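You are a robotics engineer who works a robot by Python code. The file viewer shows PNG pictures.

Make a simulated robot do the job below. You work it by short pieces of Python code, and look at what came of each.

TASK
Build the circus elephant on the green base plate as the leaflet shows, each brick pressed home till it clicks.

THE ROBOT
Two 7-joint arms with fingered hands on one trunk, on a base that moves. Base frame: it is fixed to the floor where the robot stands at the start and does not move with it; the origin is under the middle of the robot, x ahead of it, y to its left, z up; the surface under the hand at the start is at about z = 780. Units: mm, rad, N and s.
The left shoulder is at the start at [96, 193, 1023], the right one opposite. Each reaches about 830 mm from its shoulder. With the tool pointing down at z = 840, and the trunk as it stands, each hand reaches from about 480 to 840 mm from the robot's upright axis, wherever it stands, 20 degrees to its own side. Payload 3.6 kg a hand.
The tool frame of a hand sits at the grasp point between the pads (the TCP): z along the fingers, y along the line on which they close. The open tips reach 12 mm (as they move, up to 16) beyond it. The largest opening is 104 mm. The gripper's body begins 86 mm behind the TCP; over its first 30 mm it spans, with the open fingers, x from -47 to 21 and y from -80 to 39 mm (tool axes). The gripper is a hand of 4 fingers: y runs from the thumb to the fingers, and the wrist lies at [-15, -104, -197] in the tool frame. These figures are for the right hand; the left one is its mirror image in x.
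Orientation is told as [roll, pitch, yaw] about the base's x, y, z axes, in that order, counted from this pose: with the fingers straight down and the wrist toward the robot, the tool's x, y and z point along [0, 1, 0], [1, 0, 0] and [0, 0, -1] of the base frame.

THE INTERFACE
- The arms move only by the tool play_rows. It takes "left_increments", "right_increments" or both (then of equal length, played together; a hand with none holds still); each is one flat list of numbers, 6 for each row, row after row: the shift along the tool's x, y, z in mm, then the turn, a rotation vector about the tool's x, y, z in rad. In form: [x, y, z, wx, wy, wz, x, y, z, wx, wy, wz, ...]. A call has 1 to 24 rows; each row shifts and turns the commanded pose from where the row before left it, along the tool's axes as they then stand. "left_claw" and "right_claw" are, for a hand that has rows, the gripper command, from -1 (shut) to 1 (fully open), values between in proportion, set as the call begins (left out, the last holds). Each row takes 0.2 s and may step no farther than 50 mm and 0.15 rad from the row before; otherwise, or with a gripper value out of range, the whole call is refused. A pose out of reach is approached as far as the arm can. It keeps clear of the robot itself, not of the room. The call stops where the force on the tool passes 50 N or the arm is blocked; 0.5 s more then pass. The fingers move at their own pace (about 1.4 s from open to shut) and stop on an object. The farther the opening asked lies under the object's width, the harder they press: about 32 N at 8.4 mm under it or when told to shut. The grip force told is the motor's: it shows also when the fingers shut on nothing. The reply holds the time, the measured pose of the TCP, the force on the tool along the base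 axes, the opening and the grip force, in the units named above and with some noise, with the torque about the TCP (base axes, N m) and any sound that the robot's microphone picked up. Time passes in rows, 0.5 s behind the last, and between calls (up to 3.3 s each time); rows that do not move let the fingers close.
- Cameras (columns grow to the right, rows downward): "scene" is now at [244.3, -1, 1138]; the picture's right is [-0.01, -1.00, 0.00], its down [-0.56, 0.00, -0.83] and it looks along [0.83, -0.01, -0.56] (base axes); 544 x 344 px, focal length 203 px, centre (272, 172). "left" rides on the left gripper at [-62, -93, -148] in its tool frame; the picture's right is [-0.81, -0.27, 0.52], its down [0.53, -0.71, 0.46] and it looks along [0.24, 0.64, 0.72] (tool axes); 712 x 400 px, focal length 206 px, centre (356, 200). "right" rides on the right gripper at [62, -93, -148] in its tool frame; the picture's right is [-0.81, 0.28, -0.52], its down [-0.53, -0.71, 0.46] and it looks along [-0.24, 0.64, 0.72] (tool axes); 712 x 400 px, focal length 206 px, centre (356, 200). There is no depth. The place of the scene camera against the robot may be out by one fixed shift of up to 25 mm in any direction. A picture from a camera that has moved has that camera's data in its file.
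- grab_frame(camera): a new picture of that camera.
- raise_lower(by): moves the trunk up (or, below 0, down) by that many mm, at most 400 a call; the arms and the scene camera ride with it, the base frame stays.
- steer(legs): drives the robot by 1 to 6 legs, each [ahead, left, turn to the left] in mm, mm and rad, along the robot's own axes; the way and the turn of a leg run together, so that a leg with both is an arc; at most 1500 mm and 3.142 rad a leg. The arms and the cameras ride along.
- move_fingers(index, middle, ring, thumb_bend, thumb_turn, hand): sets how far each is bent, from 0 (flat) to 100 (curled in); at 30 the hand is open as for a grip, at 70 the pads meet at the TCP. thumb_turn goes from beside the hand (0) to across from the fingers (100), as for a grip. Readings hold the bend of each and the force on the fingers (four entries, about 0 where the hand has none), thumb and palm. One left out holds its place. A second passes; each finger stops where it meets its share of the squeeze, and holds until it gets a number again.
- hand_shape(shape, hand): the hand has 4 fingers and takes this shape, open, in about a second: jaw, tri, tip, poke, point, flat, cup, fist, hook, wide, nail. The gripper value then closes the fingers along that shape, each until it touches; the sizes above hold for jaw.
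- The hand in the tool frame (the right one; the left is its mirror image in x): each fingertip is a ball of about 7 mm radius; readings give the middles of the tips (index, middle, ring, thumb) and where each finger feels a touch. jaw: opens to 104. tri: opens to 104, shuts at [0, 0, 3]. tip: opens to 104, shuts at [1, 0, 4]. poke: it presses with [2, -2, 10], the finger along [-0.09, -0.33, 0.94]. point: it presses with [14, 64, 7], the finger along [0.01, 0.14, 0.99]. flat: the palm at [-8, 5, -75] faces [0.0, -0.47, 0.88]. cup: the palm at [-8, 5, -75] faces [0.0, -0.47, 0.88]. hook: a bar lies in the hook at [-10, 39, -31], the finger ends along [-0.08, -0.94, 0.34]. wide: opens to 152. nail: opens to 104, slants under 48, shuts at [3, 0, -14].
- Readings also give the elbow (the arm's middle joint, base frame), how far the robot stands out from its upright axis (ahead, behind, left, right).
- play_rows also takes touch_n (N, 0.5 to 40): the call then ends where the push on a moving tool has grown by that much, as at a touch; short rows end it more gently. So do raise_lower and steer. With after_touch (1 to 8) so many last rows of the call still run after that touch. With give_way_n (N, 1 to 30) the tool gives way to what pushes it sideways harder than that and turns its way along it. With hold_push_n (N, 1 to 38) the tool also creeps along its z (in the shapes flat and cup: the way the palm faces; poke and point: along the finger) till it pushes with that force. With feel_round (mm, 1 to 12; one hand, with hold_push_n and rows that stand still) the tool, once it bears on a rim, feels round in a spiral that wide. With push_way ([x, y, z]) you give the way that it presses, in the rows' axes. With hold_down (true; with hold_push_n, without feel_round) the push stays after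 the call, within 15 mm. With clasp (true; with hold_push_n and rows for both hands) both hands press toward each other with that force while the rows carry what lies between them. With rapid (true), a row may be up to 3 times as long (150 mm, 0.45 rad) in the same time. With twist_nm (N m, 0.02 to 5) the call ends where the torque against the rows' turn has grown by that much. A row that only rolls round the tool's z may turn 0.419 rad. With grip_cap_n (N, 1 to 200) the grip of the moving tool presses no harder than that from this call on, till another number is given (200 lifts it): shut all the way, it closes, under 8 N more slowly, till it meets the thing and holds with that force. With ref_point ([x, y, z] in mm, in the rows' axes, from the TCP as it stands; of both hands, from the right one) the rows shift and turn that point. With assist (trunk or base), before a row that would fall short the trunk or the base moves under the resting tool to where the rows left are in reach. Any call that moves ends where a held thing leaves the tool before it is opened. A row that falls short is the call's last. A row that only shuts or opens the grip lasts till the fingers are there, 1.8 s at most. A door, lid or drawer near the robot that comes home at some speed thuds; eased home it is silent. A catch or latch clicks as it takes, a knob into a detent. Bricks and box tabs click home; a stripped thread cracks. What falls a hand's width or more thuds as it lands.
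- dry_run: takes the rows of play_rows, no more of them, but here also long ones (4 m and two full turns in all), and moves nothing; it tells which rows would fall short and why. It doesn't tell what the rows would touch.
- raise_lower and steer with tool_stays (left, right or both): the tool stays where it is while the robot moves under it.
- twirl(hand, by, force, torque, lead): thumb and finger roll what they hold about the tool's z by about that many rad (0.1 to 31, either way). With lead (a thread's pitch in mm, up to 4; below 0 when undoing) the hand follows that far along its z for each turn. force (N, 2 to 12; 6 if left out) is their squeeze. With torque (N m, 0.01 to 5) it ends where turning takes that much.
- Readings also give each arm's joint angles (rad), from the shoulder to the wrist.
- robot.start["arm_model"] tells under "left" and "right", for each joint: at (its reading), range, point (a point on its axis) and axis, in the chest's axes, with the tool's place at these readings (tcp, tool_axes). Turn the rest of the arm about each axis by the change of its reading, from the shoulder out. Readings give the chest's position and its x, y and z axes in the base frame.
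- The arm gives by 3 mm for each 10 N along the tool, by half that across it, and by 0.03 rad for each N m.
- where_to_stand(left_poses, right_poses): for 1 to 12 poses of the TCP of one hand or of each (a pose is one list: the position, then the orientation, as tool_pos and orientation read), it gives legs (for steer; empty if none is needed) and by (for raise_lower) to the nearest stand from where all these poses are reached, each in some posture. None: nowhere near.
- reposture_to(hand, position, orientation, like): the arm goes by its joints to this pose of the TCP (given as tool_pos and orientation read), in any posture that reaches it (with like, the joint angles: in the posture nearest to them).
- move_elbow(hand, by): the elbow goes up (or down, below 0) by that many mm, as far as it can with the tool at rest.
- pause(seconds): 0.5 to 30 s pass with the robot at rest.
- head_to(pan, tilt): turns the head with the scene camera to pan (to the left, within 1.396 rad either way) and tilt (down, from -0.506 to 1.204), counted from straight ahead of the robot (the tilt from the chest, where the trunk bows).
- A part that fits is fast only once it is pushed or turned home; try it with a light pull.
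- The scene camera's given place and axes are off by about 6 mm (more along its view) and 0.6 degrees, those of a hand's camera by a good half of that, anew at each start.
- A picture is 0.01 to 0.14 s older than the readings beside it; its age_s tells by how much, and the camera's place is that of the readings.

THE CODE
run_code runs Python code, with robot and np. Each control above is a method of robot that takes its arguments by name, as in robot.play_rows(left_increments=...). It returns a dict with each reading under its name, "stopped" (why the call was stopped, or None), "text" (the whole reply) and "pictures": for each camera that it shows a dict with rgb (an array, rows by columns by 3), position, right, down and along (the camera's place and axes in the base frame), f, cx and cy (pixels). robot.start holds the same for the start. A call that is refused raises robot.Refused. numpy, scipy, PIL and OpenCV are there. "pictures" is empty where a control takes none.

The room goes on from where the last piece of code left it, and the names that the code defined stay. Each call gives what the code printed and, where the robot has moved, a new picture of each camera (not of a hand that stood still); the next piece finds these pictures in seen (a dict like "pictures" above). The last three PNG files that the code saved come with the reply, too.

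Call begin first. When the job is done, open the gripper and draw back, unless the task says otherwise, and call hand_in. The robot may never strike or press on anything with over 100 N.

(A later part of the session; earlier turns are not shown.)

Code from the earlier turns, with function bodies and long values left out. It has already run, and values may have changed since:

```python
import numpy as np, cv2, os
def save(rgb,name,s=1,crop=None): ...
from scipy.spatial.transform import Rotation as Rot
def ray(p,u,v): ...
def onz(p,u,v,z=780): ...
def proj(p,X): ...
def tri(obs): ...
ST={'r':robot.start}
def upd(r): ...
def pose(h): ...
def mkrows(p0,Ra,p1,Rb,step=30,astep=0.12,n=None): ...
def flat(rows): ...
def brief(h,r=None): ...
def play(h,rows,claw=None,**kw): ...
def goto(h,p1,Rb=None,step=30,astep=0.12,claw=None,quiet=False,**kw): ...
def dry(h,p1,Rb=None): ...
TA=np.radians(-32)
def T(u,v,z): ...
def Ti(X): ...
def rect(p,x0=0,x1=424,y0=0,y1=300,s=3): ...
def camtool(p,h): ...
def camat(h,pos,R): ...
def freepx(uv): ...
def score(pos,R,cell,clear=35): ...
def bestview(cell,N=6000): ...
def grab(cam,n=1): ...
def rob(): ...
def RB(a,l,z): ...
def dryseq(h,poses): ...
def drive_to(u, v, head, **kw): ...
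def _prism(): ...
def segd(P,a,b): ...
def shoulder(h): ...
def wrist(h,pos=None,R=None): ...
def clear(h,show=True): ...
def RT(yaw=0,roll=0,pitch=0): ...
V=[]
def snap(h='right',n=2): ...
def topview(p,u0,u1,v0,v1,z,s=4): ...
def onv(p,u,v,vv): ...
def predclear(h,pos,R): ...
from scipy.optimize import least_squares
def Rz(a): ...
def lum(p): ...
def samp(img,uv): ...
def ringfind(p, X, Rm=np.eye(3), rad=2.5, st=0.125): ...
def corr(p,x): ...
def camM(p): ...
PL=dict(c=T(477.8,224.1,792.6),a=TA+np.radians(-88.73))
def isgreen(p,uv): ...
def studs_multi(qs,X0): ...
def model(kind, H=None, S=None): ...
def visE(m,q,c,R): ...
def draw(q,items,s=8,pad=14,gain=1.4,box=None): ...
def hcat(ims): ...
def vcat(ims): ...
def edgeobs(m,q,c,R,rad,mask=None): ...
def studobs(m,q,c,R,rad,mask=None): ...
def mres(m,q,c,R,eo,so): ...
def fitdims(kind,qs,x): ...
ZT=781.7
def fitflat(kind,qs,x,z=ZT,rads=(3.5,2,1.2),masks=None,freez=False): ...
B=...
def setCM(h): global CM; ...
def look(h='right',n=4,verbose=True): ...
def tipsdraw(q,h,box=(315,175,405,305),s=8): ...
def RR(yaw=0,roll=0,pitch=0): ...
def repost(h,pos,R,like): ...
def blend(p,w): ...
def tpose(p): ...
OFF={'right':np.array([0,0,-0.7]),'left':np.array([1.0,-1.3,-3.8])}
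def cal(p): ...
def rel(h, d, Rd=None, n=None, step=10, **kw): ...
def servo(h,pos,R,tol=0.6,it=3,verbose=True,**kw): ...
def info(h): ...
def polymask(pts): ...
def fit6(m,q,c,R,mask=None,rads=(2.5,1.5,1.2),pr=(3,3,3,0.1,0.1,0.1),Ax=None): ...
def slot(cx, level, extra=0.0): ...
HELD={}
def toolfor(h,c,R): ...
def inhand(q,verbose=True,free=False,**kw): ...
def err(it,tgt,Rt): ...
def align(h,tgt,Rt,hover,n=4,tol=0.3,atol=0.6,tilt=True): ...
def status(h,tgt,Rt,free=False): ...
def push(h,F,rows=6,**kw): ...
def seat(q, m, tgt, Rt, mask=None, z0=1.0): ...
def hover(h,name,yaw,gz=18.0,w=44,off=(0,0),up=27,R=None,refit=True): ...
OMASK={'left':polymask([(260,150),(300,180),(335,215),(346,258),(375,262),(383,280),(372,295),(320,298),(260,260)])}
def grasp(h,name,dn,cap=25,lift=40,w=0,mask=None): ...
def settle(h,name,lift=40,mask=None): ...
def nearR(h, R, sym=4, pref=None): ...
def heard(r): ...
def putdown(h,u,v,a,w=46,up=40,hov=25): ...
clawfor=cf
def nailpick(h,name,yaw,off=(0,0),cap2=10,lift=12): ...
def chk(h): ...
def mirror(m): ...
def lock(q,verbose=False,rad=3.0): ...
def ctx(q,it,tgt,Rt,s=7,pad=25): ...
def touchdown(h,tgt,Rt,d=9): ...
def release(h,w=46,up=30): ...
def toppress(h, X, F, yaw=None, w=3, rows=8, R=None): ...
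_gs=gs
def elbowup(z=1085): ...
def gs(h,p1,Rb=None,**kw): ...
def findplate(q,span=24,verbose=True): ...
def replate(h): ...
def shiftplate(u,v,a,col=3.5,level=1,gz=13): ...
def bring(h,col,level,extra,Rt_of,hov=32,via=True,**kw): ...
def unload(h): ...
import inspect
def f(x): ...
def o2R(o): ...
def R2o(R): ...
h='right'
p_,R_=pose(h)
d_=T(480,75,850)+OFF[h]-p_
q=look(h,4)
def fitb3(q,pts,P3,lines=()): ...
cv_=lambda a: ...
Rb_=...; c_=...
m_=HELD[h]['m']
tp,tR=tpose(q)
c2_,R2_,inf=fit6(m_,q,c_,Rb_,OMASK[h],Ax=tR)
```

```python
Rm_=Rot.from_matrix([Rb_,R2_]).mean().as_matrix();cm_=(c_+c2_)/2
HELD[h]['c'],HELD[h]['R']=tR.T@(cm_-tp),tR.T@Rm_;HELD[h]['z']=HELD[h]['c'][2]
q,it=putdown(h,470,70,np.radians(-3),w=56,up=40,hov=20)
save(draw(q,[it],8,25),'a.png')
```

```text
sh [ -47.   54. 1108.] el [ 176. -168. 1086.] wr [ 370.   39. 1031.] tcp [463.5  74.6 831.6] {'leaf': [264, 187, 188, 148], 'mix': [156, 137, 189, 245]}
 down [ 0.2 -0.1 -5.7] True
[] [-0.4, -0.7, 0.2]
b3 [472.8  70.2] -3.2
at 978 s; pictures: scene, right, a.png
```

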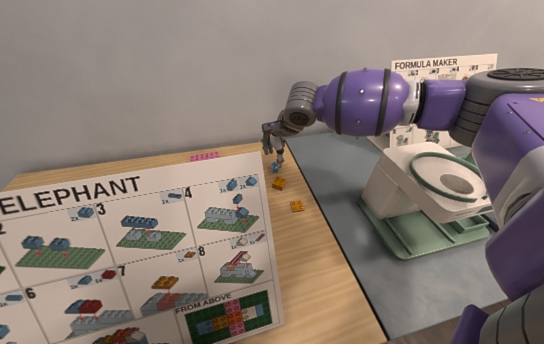

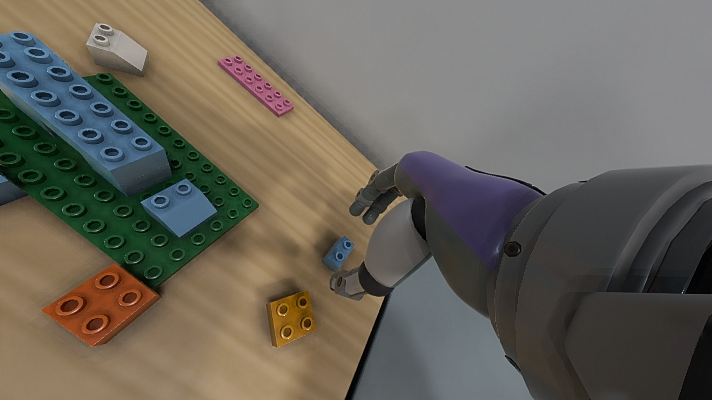

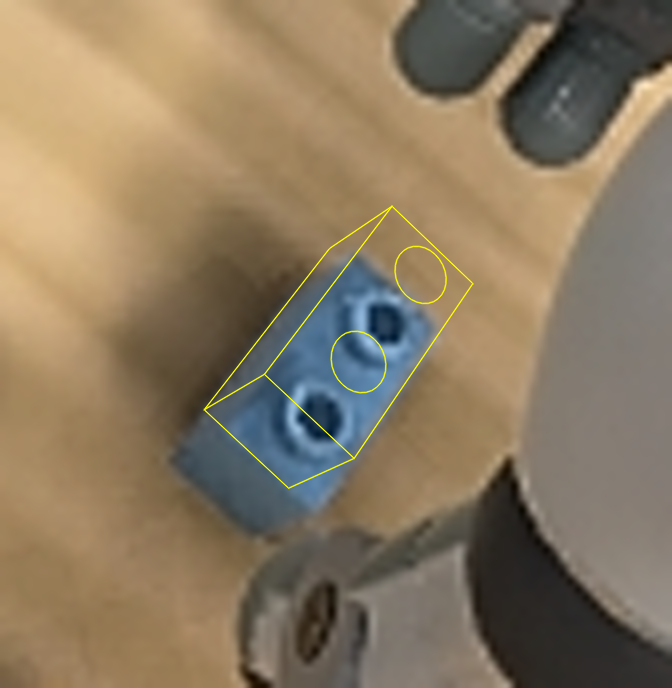

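```python
x4,it=fitflat((2,1,'H'),[q],[463,70,-0.05],masks=[OMASK[h]],rads=(4,2.5,1.5,1.2));B['b3']=((2,1,'H'),x4[:3]);print(x4)
save(draw(q,[it],8,25),'a.png')
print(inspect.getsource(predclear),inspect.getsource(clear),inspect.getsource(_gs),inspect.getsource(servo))
for yaw_ in(0,0.2,0.4,np.pi/2):
    for pt_ in (0,0.15,-0.15):
        print(yaw_,pt_,predclear(h,slot(3.5,1,13),RT(yaw_,0,pt_)),predclear(h,slot(3.5,1,55),RT(yaw_,0,pt_)))
print(predclear(h,T(410.85,209.8,821.2),RT(0.19,0.01,0.14)))
```

```text
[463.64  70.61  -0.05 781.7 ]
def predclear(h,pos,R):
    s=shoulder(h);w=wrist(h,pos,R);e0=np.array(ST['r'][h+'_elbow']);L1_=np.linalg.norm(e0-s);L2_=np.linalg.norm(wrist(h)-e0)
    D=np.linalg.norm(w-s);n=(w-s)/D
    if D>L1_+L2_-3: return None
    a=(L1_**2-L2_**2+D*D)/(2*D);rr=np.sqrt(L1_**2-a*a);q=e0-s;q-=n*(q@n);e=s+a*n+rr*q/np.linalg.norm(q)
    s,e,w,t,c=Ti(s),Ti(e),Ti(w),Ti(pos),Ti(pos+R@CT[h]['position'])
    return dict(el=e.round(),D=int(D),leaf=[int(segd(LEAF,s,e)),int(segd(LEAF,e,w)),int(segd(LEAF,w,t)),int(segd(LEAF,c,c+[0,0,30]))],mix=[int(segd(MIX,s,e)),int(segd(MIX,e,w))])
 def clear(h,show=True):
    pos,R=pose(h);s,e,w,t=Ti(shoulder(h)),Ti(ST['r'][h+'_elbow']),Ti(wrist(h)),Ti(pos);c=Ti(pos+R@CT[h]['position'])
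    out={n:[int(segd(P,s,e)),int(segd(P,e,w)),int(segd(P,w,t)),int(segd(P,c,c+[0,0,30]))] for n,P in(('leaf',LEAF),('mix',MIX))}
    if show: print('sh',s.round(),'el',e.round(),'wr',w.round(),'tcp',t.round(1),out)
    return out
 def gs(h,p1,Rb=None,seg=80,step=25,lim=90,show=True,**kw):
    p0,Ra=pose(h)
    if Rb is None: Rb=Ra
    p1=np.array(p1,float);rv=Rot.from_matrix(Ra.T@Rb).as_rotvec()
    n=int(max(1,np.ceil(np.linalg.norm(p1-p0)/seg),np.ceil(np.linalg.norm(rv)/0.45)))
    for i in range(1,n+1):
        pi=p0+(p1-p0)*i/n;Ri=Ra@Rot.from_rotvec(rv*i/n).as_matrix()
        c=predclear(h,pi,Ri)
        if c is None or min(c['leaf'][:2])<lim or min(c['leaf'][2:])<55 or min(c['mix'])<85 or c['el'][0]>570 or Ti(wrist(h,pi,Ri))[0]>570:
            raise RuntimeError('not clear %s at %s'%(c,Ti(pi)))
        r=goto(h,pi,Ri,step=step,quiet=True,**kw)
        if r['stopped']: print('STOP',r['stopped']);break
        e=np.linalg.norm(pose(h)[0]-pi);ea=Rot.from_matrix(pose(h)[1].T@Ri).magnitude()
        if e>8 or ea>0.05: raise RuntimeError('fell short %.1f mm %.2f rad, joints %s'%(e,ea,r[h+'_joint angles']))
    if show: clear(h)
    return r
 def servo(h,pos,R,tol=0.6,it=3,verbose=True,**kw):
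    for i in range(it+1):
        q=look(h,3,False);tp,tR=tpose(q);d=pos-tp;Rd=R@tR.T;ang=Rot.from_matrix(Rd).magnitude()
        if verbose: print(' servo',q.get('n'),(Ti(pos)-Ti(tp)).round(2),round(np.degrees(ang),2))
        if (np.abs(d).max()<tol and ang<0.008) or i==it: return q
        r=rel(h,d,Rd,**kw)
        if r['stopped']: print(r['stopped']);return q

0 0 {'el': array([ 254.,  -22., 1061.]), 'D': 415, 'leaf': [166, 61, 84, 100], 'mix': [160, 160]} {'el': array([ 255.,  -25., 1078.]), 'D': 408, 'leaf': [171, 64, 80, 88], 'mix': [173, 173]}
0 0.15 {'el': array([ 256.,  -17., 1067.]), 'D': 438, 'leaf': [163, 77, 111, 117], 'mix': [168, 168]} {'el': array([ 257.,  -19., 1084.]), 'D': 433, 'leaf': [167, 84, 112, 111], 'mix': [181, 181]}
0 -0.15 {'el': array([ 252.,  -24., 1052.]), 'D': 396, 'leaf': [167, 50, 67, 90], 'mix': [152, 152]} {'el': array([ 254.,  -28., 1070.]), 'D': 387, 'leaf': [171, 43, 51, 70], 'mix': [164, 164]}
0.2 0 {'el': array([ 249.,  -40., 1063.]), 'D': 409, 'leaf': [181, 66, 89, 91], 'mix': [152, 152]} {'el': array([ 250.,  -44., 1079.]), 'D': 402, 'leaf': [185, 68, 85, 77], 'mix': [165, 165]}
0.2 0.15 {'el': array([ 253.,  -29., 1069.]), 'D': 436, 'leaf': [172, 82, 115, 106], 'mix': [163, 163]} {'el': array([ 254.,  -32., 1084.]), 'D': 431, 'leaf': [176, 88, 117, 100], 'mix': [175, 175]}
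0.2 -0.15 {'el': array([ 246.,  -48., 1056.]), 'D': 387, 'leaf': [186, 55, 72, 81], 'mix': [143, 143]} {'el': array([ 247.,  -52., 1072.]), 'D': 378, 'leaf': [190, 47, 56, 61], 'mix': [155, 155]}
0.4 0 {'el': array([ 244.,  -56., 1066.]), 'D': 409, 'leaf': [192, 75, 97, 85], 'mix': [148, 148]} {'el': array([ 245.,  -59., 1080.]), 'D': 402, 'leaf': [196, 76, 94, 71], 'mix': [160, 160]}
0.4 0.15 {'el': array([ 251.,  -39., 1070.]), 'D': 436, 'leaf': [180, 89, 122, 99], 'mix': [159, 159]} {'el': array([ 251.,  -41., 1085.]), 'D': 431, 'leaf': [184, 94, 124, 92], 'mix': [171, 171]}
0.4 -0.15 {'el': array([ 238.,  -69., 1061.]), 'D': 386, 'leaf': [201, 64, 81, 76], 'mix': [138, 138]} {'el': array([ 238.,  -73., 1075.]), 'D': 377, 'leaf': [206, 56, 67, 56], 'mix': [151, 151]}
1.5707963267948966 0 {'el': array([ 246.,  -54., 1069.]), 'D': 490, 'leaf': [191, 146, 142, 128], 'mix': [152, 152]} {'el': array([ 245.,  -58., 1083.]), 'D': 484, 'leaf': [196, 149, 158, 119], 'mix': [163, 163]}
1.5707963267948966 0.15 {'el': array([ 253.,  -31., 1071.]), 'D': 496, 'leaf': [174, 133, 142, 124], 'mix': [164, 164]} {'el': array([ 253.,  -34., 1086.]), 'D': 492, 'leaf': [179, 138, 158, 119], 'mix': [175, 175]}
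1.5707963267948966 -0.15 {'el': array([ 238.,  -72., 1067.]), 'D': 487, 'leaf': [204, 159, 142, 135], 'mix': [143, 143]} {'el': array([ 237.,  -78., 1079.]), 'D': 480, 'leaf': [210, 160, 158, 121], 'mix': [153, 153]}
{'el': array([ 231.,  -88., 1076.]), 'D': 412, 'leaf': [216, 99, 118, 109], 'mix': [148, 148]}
at 978 s; pictures: a.png
```

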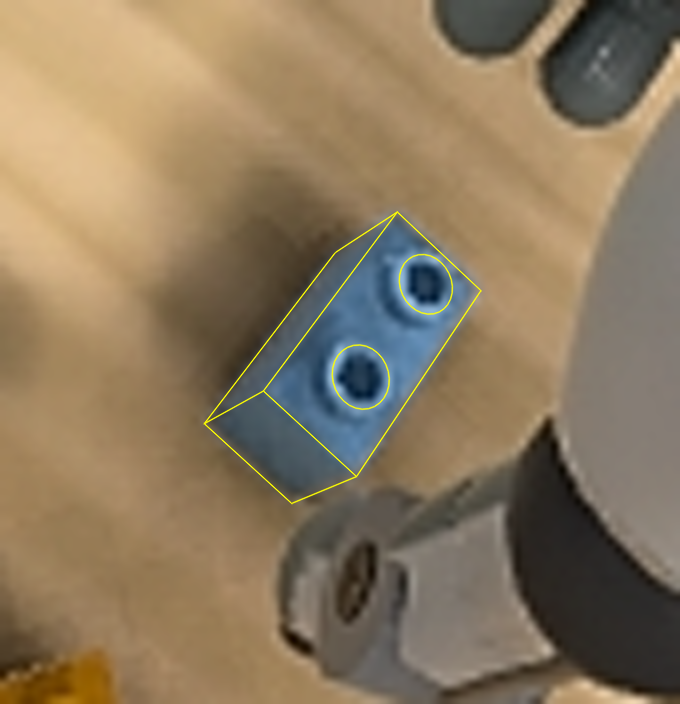

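```python
def RP(pt=0,yaw=0): return RT(PL['a']-TA+np.pi/2+yaw,0,pt)
X_=slot(5.2,1,12)
for pt_ in(0.15,0.2,0.25,0.3): print(pt_,predclear(h,X_,RP(pt_)),predclear(h,X_+[0,0,40],RP(pt_)))
r=gs(h,T(464,70,875)+OFF[h],RP(0.25),claw=clawfor(50))
r=gs(h,X_+[0,0,42]+OFF[h],RP(0.25));q=replate(h);X_=slot(5.2,1,12)
q=servo(h,X_+[0,0,28],RP(0.25));info(h)
save(tipsdraw(q,h,box=(280,170,420,320),s=6),'a.png')
```

```text
0.15 {'el': array([ 250.,  -40., 1069.]), 'D': 426, 'leaf': [181, 81, 110, 118], 'mix': [157, 157]} {'el': array([ 251.,  -43., 1084.]), 'D': 421, 'leaf': [185, 86, 110, 112], 'mix': [169, 169]}
0.2 {'el': array([ 251.,  -38., 1070.]), 'D': 435, 'leaf': [179, 87, 120, 125], 'mix': [160, 160]} {'el': array([ 252.,  -40., 1085.]), 'D': 430, 'leaf': [183, 93, 122, 120], 'mix': [171, 171]}
0.25 {'el': array([ 252.,  -35., 1072.]), 'D': 444, 'leaf': [177, 93, 130, 132], 'mix': [162, 162]} {'el': array([ 253.,  -37., 1086.]), 'D': 440, 'leaf': [181, 99, 133, 128], 'mix': [174, 174]}
0.3 {'el': array([ 253.,  -32., 1073.]), 'D': 453, 'leaf': [175, 99, 141, 140], 'mix': [165, 165]} {'el': array([ 254.,  -34., 1087.]), 'D': 449, 'leaf': [179, 106, 144, 137], 'mix': [176, 176]}
sh [ -47.   54. 1104.] el [ 198. -138. 1102.] wr [ 412.   56. 1092.] tcp [464.7  70.7 875.8] {'leaf': [251, 206, 218, 188], 'mix': [171, 170, 226, 292]}
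sh [ -46.   56. 1105.] el [ 253.  -37. 1104.] wr [ 355.  237. 1077.] tcp [407.  250.5 859.9] {'leaf': [184, 103, 135, 130], 'mix': [190, 190, 367, 443]}
plate 10 [407.17 254.37 792.6 ] -91.59
 servo 14 [  0.83   1.44 -12.91] 0.21
 servo 11 [0.77 0.67 0.24] 0.22
 servo 12 [-0.74  0.13  0.02] 0.55
 servo 13 [ 0.52 -0.06 -0.01] 0.54
right w 50.4 gf 0.1 ff [0.0, 0.0, 0.0, 0.0, 0.0, 0.0] F [-0.2, -0.3, -0.3] tips [[8.2, 31.4, 3.7], [-9.7, 31.8, 3.6], [-25.1, -7.0, -54.9], [0.4, -32.6, 2.9]] stop None
at 986 s; pictures: scene, right, a.png
```

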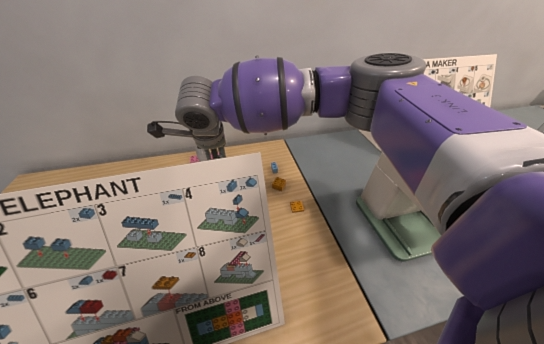

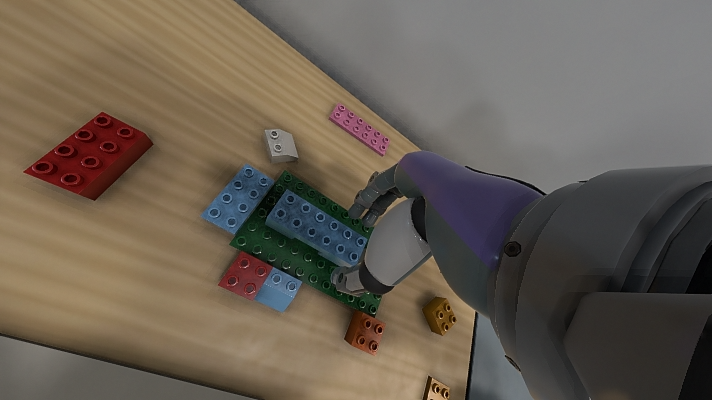

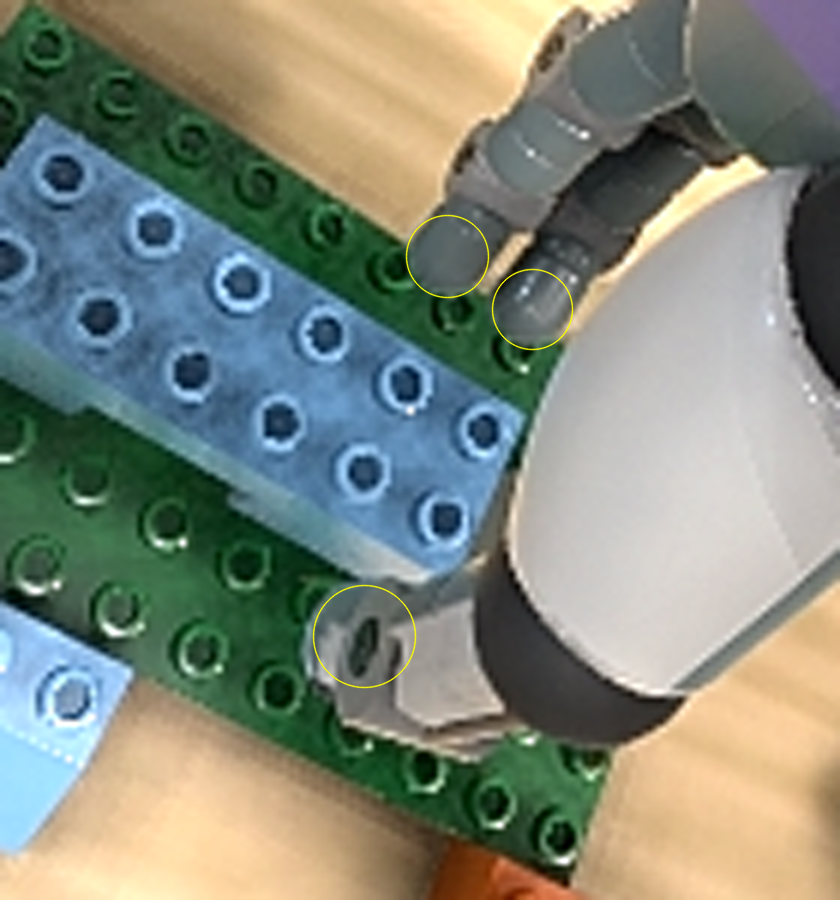

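```python
r=rel(h,[0,0,-30],step=3,touch_n=2.5);assert not r['stopped']
r=play(h,[[0]*6]*6,claw=-1,grip_cap_n=14);info(h);chk(h)
r=rel(h,[0,0,2],n=2);info(h)
c1_=T(478,223,PL['c'][2]);d_=c1_-PL['c'];print(Rz(-TA)@d_)
r=rel(h,d_*0.25,step=4);info(h);print(heard(r))
save(look(h,2,False)['rgb'],'a.png')
```

```text
right w 28.2 gf 14.1 ff [5.9, 7.4, 0.1, 0.0, 13.6, 0.0] F [-0.1, 0.3, 1.7] tips [[8.7, 20.2, 4.1], [-7.7, 19.5, 4.4], [-24.8, -6.6, -64.2], [-0.3, -22.8, 2.1]] stop None
   > right_touch: [[9.2, 16.4, 4.8], [-8.2, 14.9, 5.3], -, [0.1, -17.8, 1.7]]
 grip 28.2 [5.9, 7.4, 0.1, 0.0, 13.6, 0.0] []
right w 28.2 gf 14.3 ff [5.8, 7.5, 0.1, 0.0, 13.1, 0.0] F [-0.2, -1.0, -0.4] tips [[8.7, 20.2, 4.1], [-7.7, 19.5, 4.4], [-24.7, -4.2, -66.2], [0.3, -22.3, 3.5]] stop None
   > right_touch: [[9.4, 16.3, 5.1], [-8.5, 16.4, 4.6], -, [-1.3, -16.9, 1.8]]
[ 70.83 -31.37   0.  ]
right w 27.9 gf 14.2 ff [5.7, 7.2, 0.0, 0.0, 12.8, 0.1] F [0.9, 0.5, -1.6] tips [[8.7, 20.2, 4.1], [-7.7, 19.5, 4.4], [-24.7, -4.2, -66.2], [0.3, -22.3, 3.5]] stop None
   > right_touch: [[8.8, 15.7, 5.0], [-7.6, 16.2, 5.4], -, [-0.4, -16.9, 1.9]]
[]
at 993 s; pictures: scene, right, a.png
```

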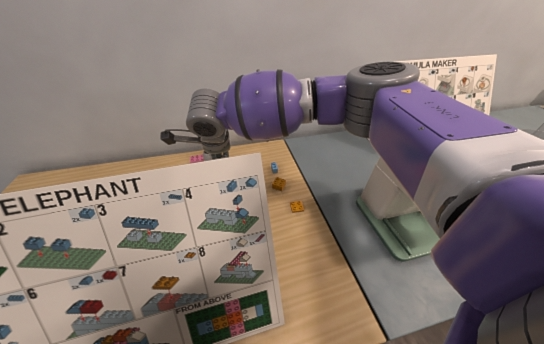

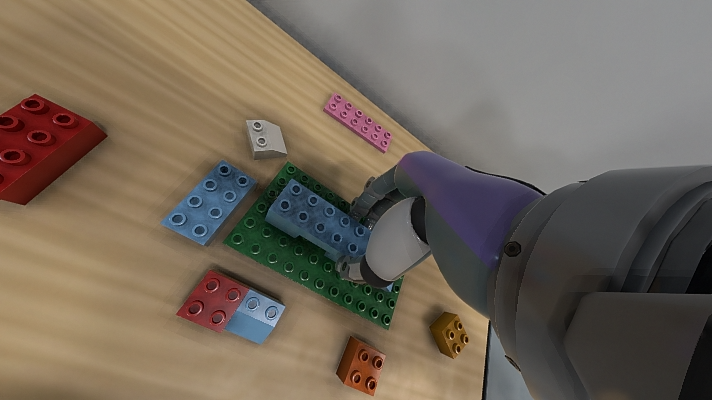

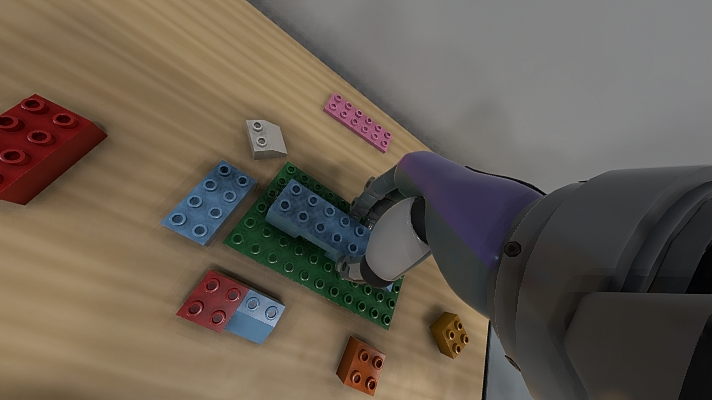

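```python
rem_=Rz(-TA)@(d_*0.75)
r=rel(h,Rz(TA)@[4,rem_[1],0],step=4);print(r[h+'_wrist_force'])
da_=TA+np.radians(-88.7)-PL['a']
r=rel(h,Rz(TA)@[rem_[0]-4,0,0],Rz(da_),step=4);print(r[h+'_wrist_force'],heard(r))
r=rel(h,[0,0,-8],n=12,touch_n=2.5);print(r['stopped'] is not None,heard(r))
r=play(h,[[0]*6]*5,claw=clawfor(48));r=rel(h,[0,0,50],step=6);print(heard(r));PL['c'],PL['a']=c1_,PL['a']+da_
r=gs(h,slot(8,1,60)+OFF[h],RP(0));q=replate(h)
save(topview(q,290,600,30,420,ZT+19.2,3),'a.png')
```

```text
[0.8, -0.2, -0.5]
[-0.9, -0.2, 1.1] []
True []
[]
sh [ -49.   54. 1111.] el [ 232.  -92. 1102.] wr [ 375.  158. 1064.] tcp [479.7 175.8 867.8] {'leaf': [223, 133, 153, 160], 'mix': [173, 173, 304, 370]}
plate 22 [475.49 221.89 792.6 ] -89.63
at 1005 s; pictures: scene, right, a.png
```

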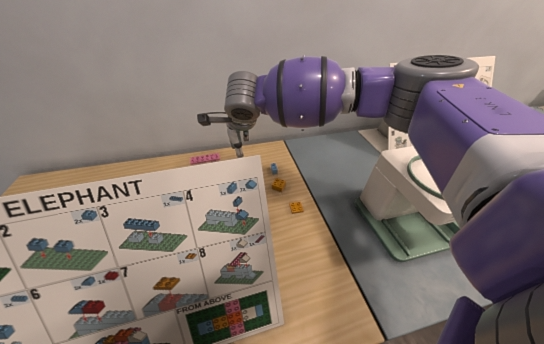

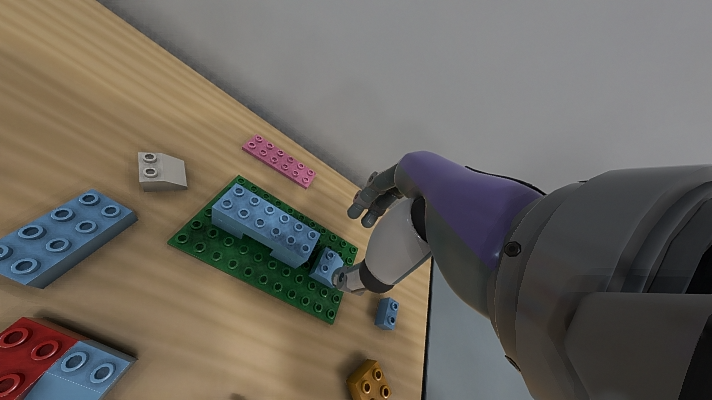

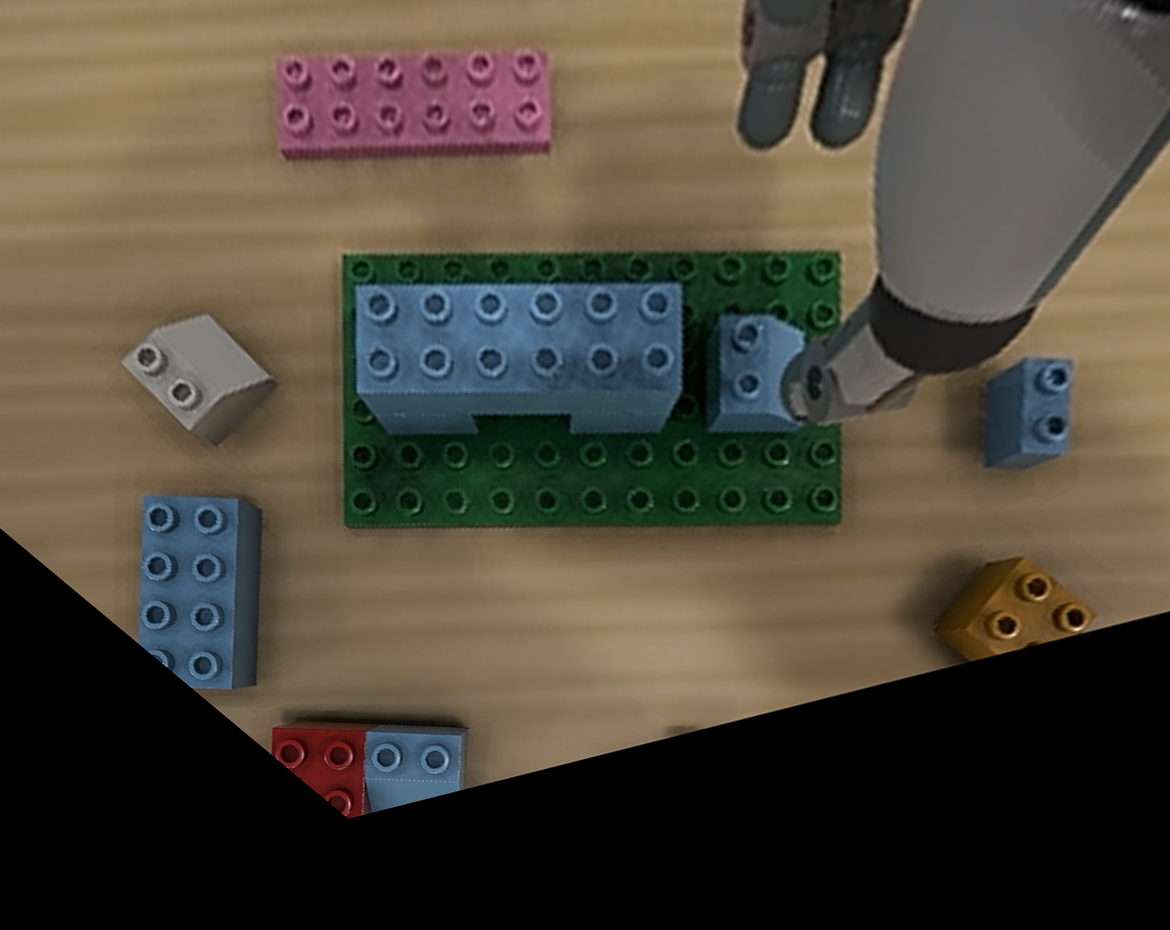

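```python
r=gs(h,T(463.6,70.6,865)+OFF[h],RT(-0.05))
upd(robot.hand_shape(shape='tip',hand='right'));info(h)
r=play(h,[[0]*6]*6,claw=clawfor(28));info(h)
r=play(h,[[0]*6]*6,claw=clawfor(46));info(h)
q=look(h,4);save(tipsdraw(q,h,box=(300,170,420,330),s=6),'a.png')
```

```text
sh [ -49.   54. 1111.] el [ 180. -162. 1102.] wr [ 359.   60. 1063.] tcp [462.7  70.8 865.4] {'leaf': [264, 166, 166, 149], 'mix': [171, 161, 207, 274]}
right w 101.3 gf 0.1 ff [0.0, 0.1, 0.0, 0.0, 0.1, 0.1] F [0.0, 0.3, 0.1] tips [[0.9, 57.9, 2.3], [-8.5, -4.1, -42.4], [-25.5, -7.0, -56.1], [1.1, -60.0, 1.5]] stop None
right w 28.7 gf 0.0 ff [0.1, 0.1, 0.0, 0.0, 0.1, 0.1] F [0.9, -0.1, 0.1] tips [[-0.4, 20.6, 3.9], [-8.7, -3.6, -47.9], [-25.2, -6.9, -55.3], [0.6, -21.4, 2.8]] stop None
right w 45.4 gf 0.0 ff [0.1, 0.0, 0.0, 0.0, 0.0, 0.1] F [0.0, 0.1, -0.6] tips [[0.2, 30.1, 4.0], [-8.7, -3.6, -47.9], [-25.2, -6.9, -55.3], [0.3, -30.7, 2.4]] stop None
lock 27 0.03 shift [ 1.92 -0.43 -0.05] [ 0.06 -0.05 -0.05]
at 1013 s; pictures: scene, right, a.png
```

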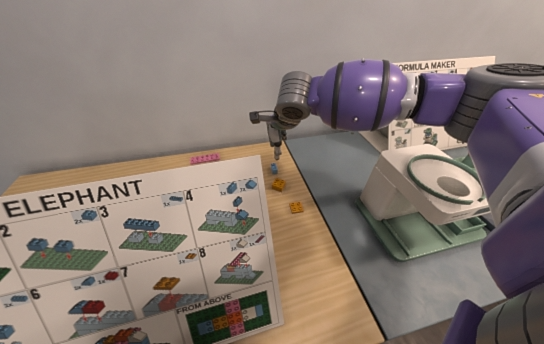

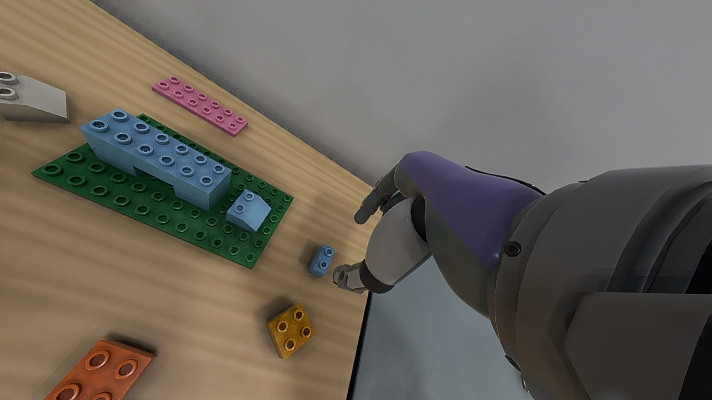

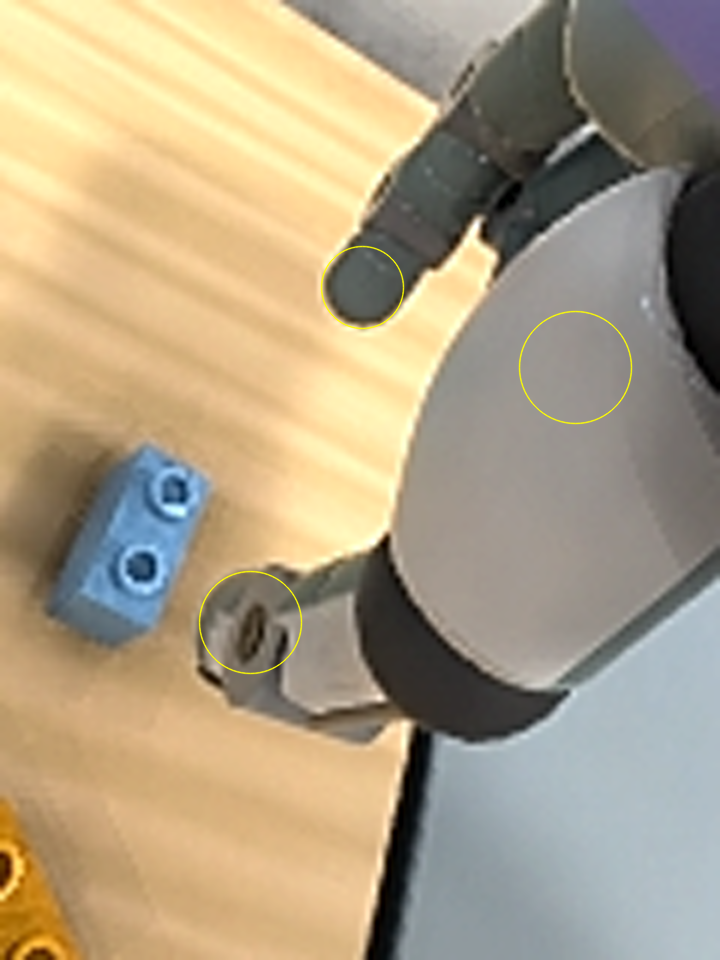

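```python
q,it,dn=hover(h,'b3',B['b3'][1][2],gz=15.5,w=46)
save(draw(q,[it],8,25),'b.png')
q=grasp(h,'b3',dn,cap=20,lift=30,mask=OMASK[h]);info(h)
```

```text
sh [ -49.   54. 1111.] el [ 183. -159. 1090.] wr [ 359.   63. 1029.] tcp [463.4  72.6 831.9] {'leaf': [261, 165, 165, 154], 'mix': [159, 142, 202, 268]}
 hover 27 [464.6  71.2] -2.3 [ 0.1  0.1 -8.6] 0.8
 hover 26 [464.6  71.4] -2.7 [-0.4  0.1  0.1] 0.5
right w 26.3 gf 20.2 ff [18.8, 0.0, 0.0, 0.0, 18.6, 0.0] F [0.5, 0.3, -0.3] tips [[0.5, 21.4, 3.7], [-9.2, -2.8, -58.0], [-25.3, -4.6, -65.1], [0.1, -19.0, 2.5]] stop None
   > right_touch: [[-0.4, 17.7, 4.3], -, -, [0.3, -14.3, 2.5]]
 expect [ 0.3  -1.72 14.55]
 inhand [-0.37  0.94 14.56] rpy [-0.5  1.4 86.1] 34 2 0.63 [0.21 0.42 0.15] [1.  0.6 0.5]
 inhand [-1.77  3.34 17.57] rpy [-0.6 -0.3 87.2] 33 2 0.46 [0.49 0.86 1.17] [0.8 0.6 0.6]
 inhand [-0.68  1.29 14.58] rpy [-0.8  0.3 86.5] 33 2 0.84 [0.21 0.39 0.15] [0.9 0.7 0.5]
25.6 [18.0, 0.0, 0.0, 0.0, 17.9, 0.0]
right w 25.6 gf 20.0 ff [18.0, 0.0, 0.0, 0.0, 17.9, 0.0] F [-0.3, -0.2, 0.2] tips [[0.5, 21.4, 3.7], [-9.2, -2.8, -58.0], [-24.6, -4.6, -66.1], [-0.6, -18.9, 3.1]] stop None
   > right_touch: [[0.2, 17.4, 4.4], -, -, [-1.3, -13.7, 2.0]]
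at 1023 s; pictures: scene, right, b.png, a.png
```

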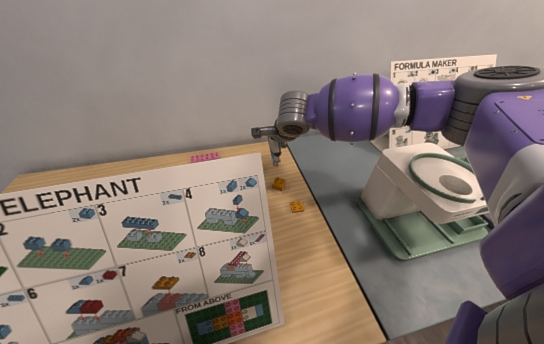

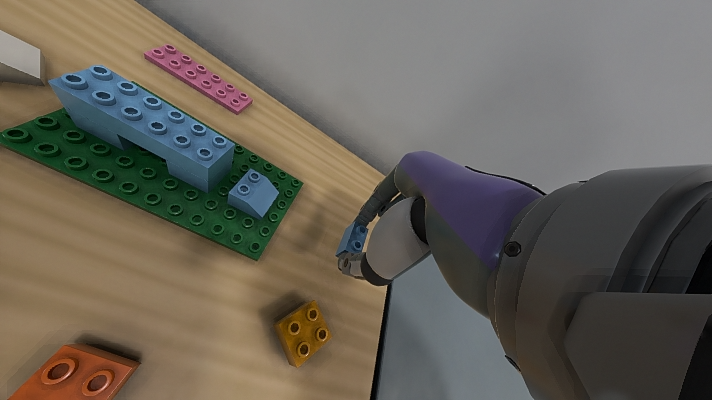

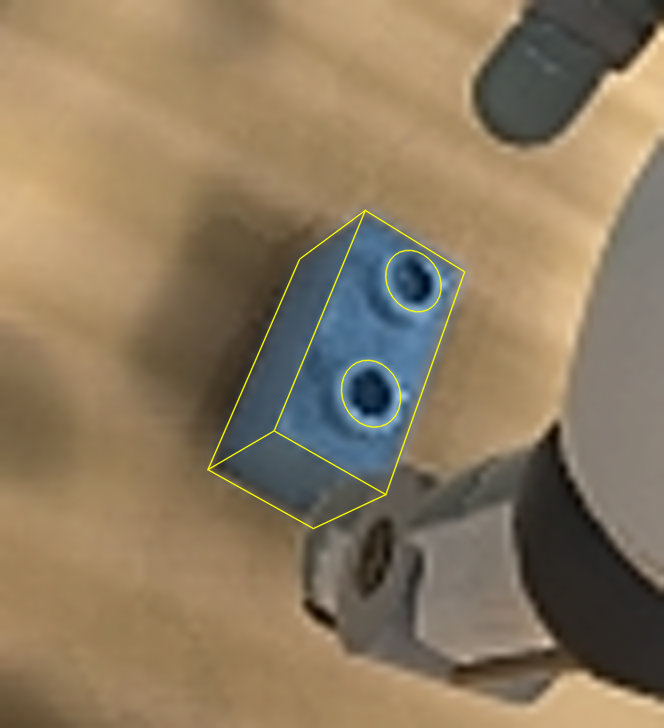

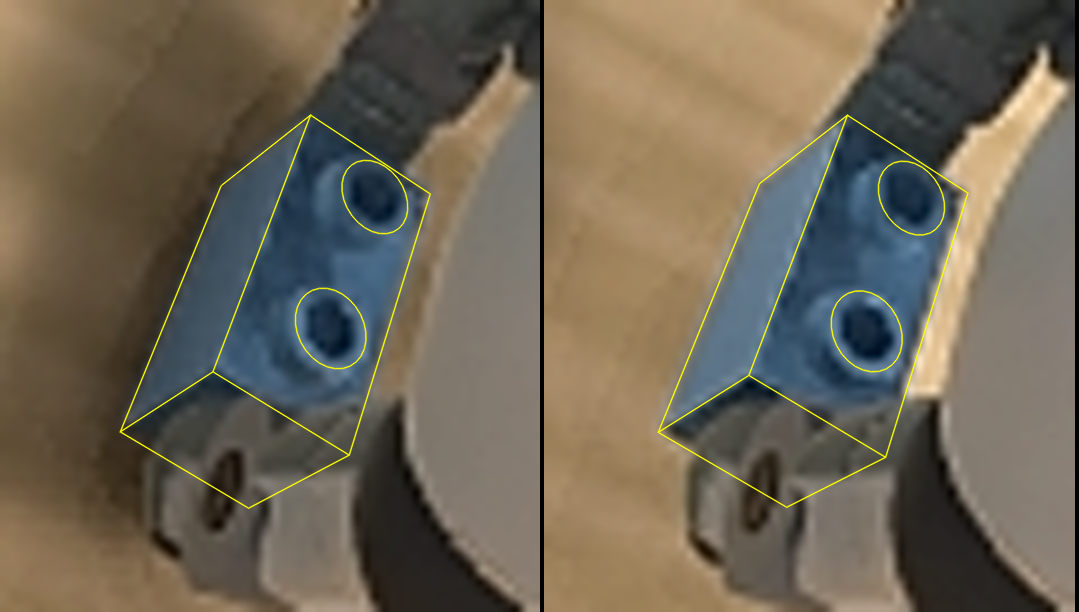

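```python
r=rel(h,[0,0,25],step=8)
Rt_of=lambda:Rz(PL['a']+np.pi/2)
pos_,Rtool_=toolfor(h,slot(8,1)+[0,0,30],Rt_of());r=gs(h,pos_+OFF[h],Rtool_);chk(h)
q=replate(h);tgt=slot(8,1);Rt=Rt_of();it=inhand(q)
pos_,Rtool_=toolfor(h,tgt+[0,0,8],Rt);q=servo(h,pos_,Rtool_,tol=0.35,it=4,step=5)
keep=dict(HELD[h]);q,it=status(h,tgt,Rt)
save(ctx(q,it,tgt,Rt,9,18),'a.png')
```

```text
sh [ -46.   54. 1107.] el [ 228.  -96. 1094.] wr [ 372.  155. 1048.] tcp [475.9 174.9 851.5] {'leaf': [224, 129, 148, 157], 'mix': [164, 164, 296, 363]}
 grip 25.4 [18.0, 0.0, 0.0, 0.1, 18.1, 0.2] []
plate 22 [475.35 222.29 792.6 ] -89.63
 inhand [-1.24  0.94 14.57] rpy [-0.6  0.  92.2] 33 2 0.81 [0.21 0.41 0.15] [1.  0.7 0.6]
 servo 22 [ -0.46   1.34 -22.54] 2.26
 servo 22 [-0.57 -0.51 -0.5 ] 0.44
 servo 22 [ 0.69  0.38 -0.51] 0.27
 servo 22 [-0.38 -0.75  0.51] 0.44
 servo 22 [0.59 0.28 0.57] 0.21
 at 22 [-0.69 -0.68  7.55] [ 1.1 -0.1  1.8] inhand [-0.3  0.8 14.6] F [-0.3, -1.0, -0.3] tcp [474.  175.  829.3]
at 1032 s; pictures: scene, right, a.png
```

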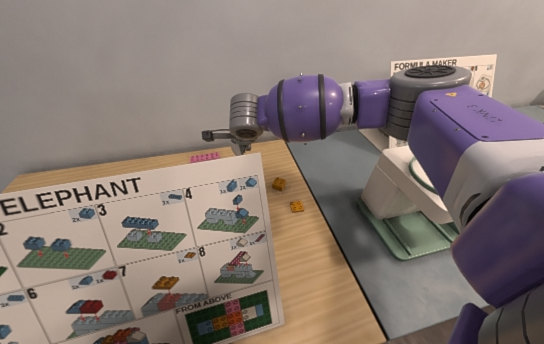

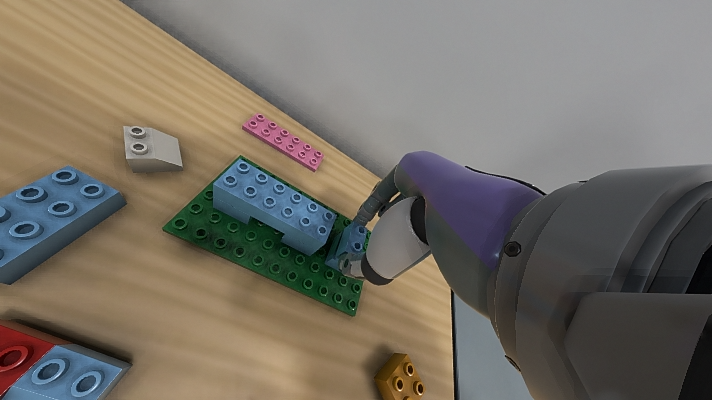

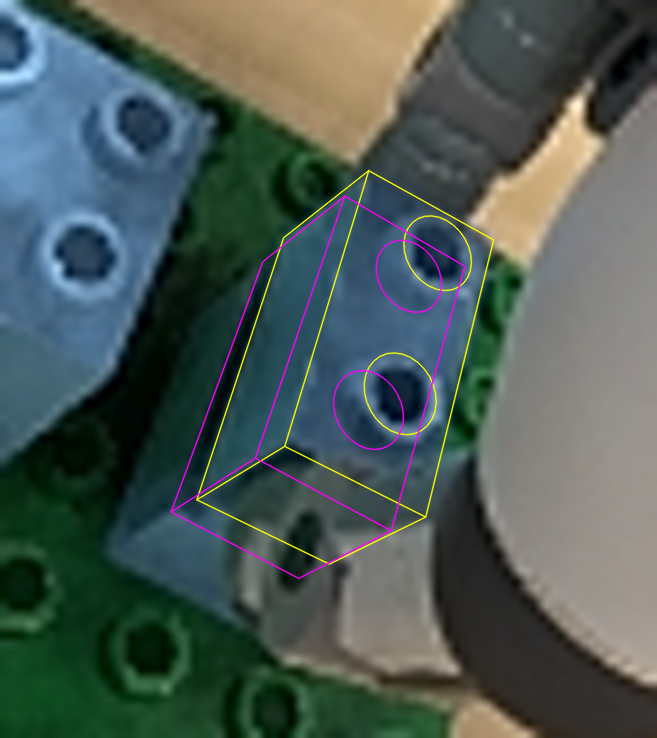

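```python
q,it=align(h,tgt,Rt,7.5,n=3,tol=0.4,atol=0.9,tilt=False);info(h)
q,it=touchdown(h,tgt,Rt,d=8);info(h)
save(ctx(q,it,tgt,Rt,9,18),'a.png')
```

```text
align 22 [-0.72 -0.23  7.51] [ 0.2 -2.3  4.2] [-0.3  1.3 14.6]
 align 22 [-1.79 -0.77  7.66] [-4.8  1.6  2.8] [ 1.5 -0.3 14.6]
 align 22 [ 0.11 -2.25  7.68] [-10.5   6.7  -1.9] [ 1.1 -2.4 14.6]
 align 22 [0.13 0.13 7.61] [-10.6   7.    0.1] [ 0.5 -2.9 14.5]
right w 25.2 gf 20.1 ff [18.4, 0.0, 0.0, 0.1, 18.3, 0.1] F [-0.3, 0.7, -0.3] tips [[0.9, 21.2, 4.5], [-9.2, -2.8, -58.0], [-24.6, -4.6, -66.1], [1.1, -19.7, 2.6]] stop None
   > right_touch: [[0.5, 17.7, 4.2], -, -, [0.8, -15.0, 3.6]]
 touch True []
 at 22 [ 0.53 -0.13  4.02] [-13.8   6.6   2.9] inhand [-0.6 -3.  14.5] F [-0.1, 0.3, 0.8] tcp [478.5 173.8 825.8]
right w 25.2 gf 20.0 ff [19.2, 0.1, 0.0, 0.0, 19.3, 0.1] F [-0.1, 0.3, 0.8] tips [[0.9, 21.2, 4.5], [-9.2, -2.8, -58.0], [-24.6, -4.6, -66.1], [-0.9, -19.5, 2.6]] stop None
   > right_touch: [[2.0, 16.7, 5.1], -, -, [-0.3, -15.0, 2.9]]
at 1039 s; pictures: scene, right, a.png
```

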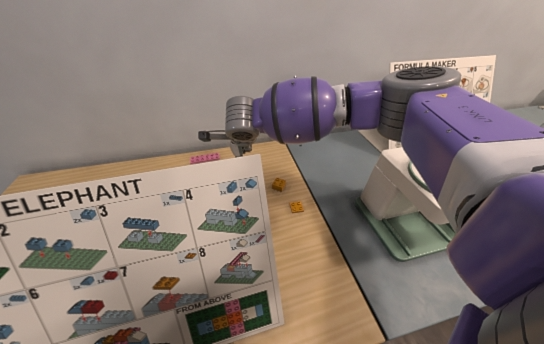

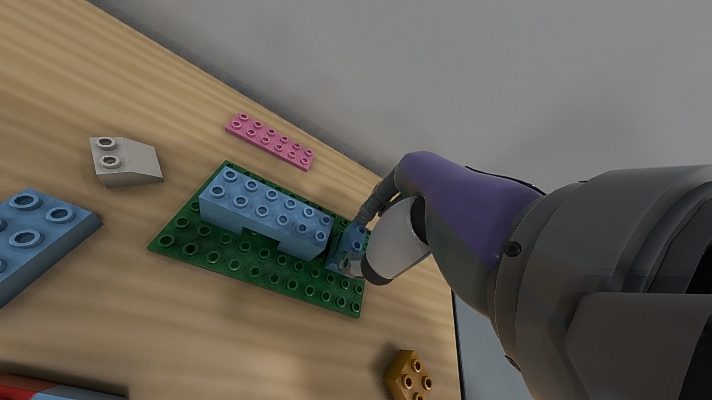

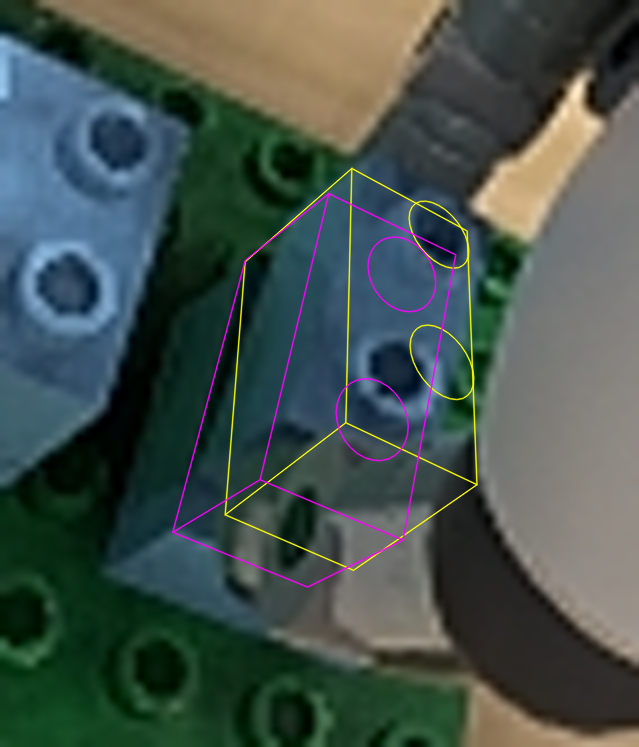

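```python
r=rel(h,[0,0,6],step=3)
qq=lock(cal(V[-13]));print(Ti(tpose(qq)[0]))
tp,tR=tpose(qq);HELD[h]['c']=np.array([-0.6,1.1,14.57]);HELD[h]['R']=tR.T@Rz(TA+B['b3'][1][2])
it=inhand(qq);it=inhand(qq);KEEP=dict(HELD[h])
def heldit(q):
    tp,tR=tpose(q);H=HELD[q['hand']];return H['m'],tp+tR@H['c'],tR@H['R']
pos_,Rtool_=toolfor(h,tgt+[0,0,9],Rt);q=servo(h,pos_,Rtool_,tol=0.5,it=3,step=5)
q=replate(h);tgt=slot(8,1);Rt=Rt_of();it2=heldit(q);print(err(it2,tgt,Rt))
save(hcat([draw(qq,[it],9,18),ctx(q,it2,tgt,Rt,9,18)]),'a.png')
```

```text
[465.69  71.33 826.98]
 inhand [-0.64  1.24 14.58] rpy [-0.8  0.4 86.5] 33 2 0.82 [0.21 0.39 0.15] [0.9 0.7 0.5]
 inhand [-0.69  1.33 14.58] rpy [-0.9  0.  86.5] 33 2 0.81 [0.21 0.38 0.15] [0.9 0.7 0.5]
 servo 22 [-3.97  2.23 -0.49] 7.28
 servo 22 [ 0.    0.3  -0.18] 0.28
plate 22 [474.03 221.44 792.6 ] -89.68
(array([0.33, 0.02, 9.2 ]), array([ 0.2 , -0.01,  0.19]))
at 1042 s; pictures: scene, right, a.png
```

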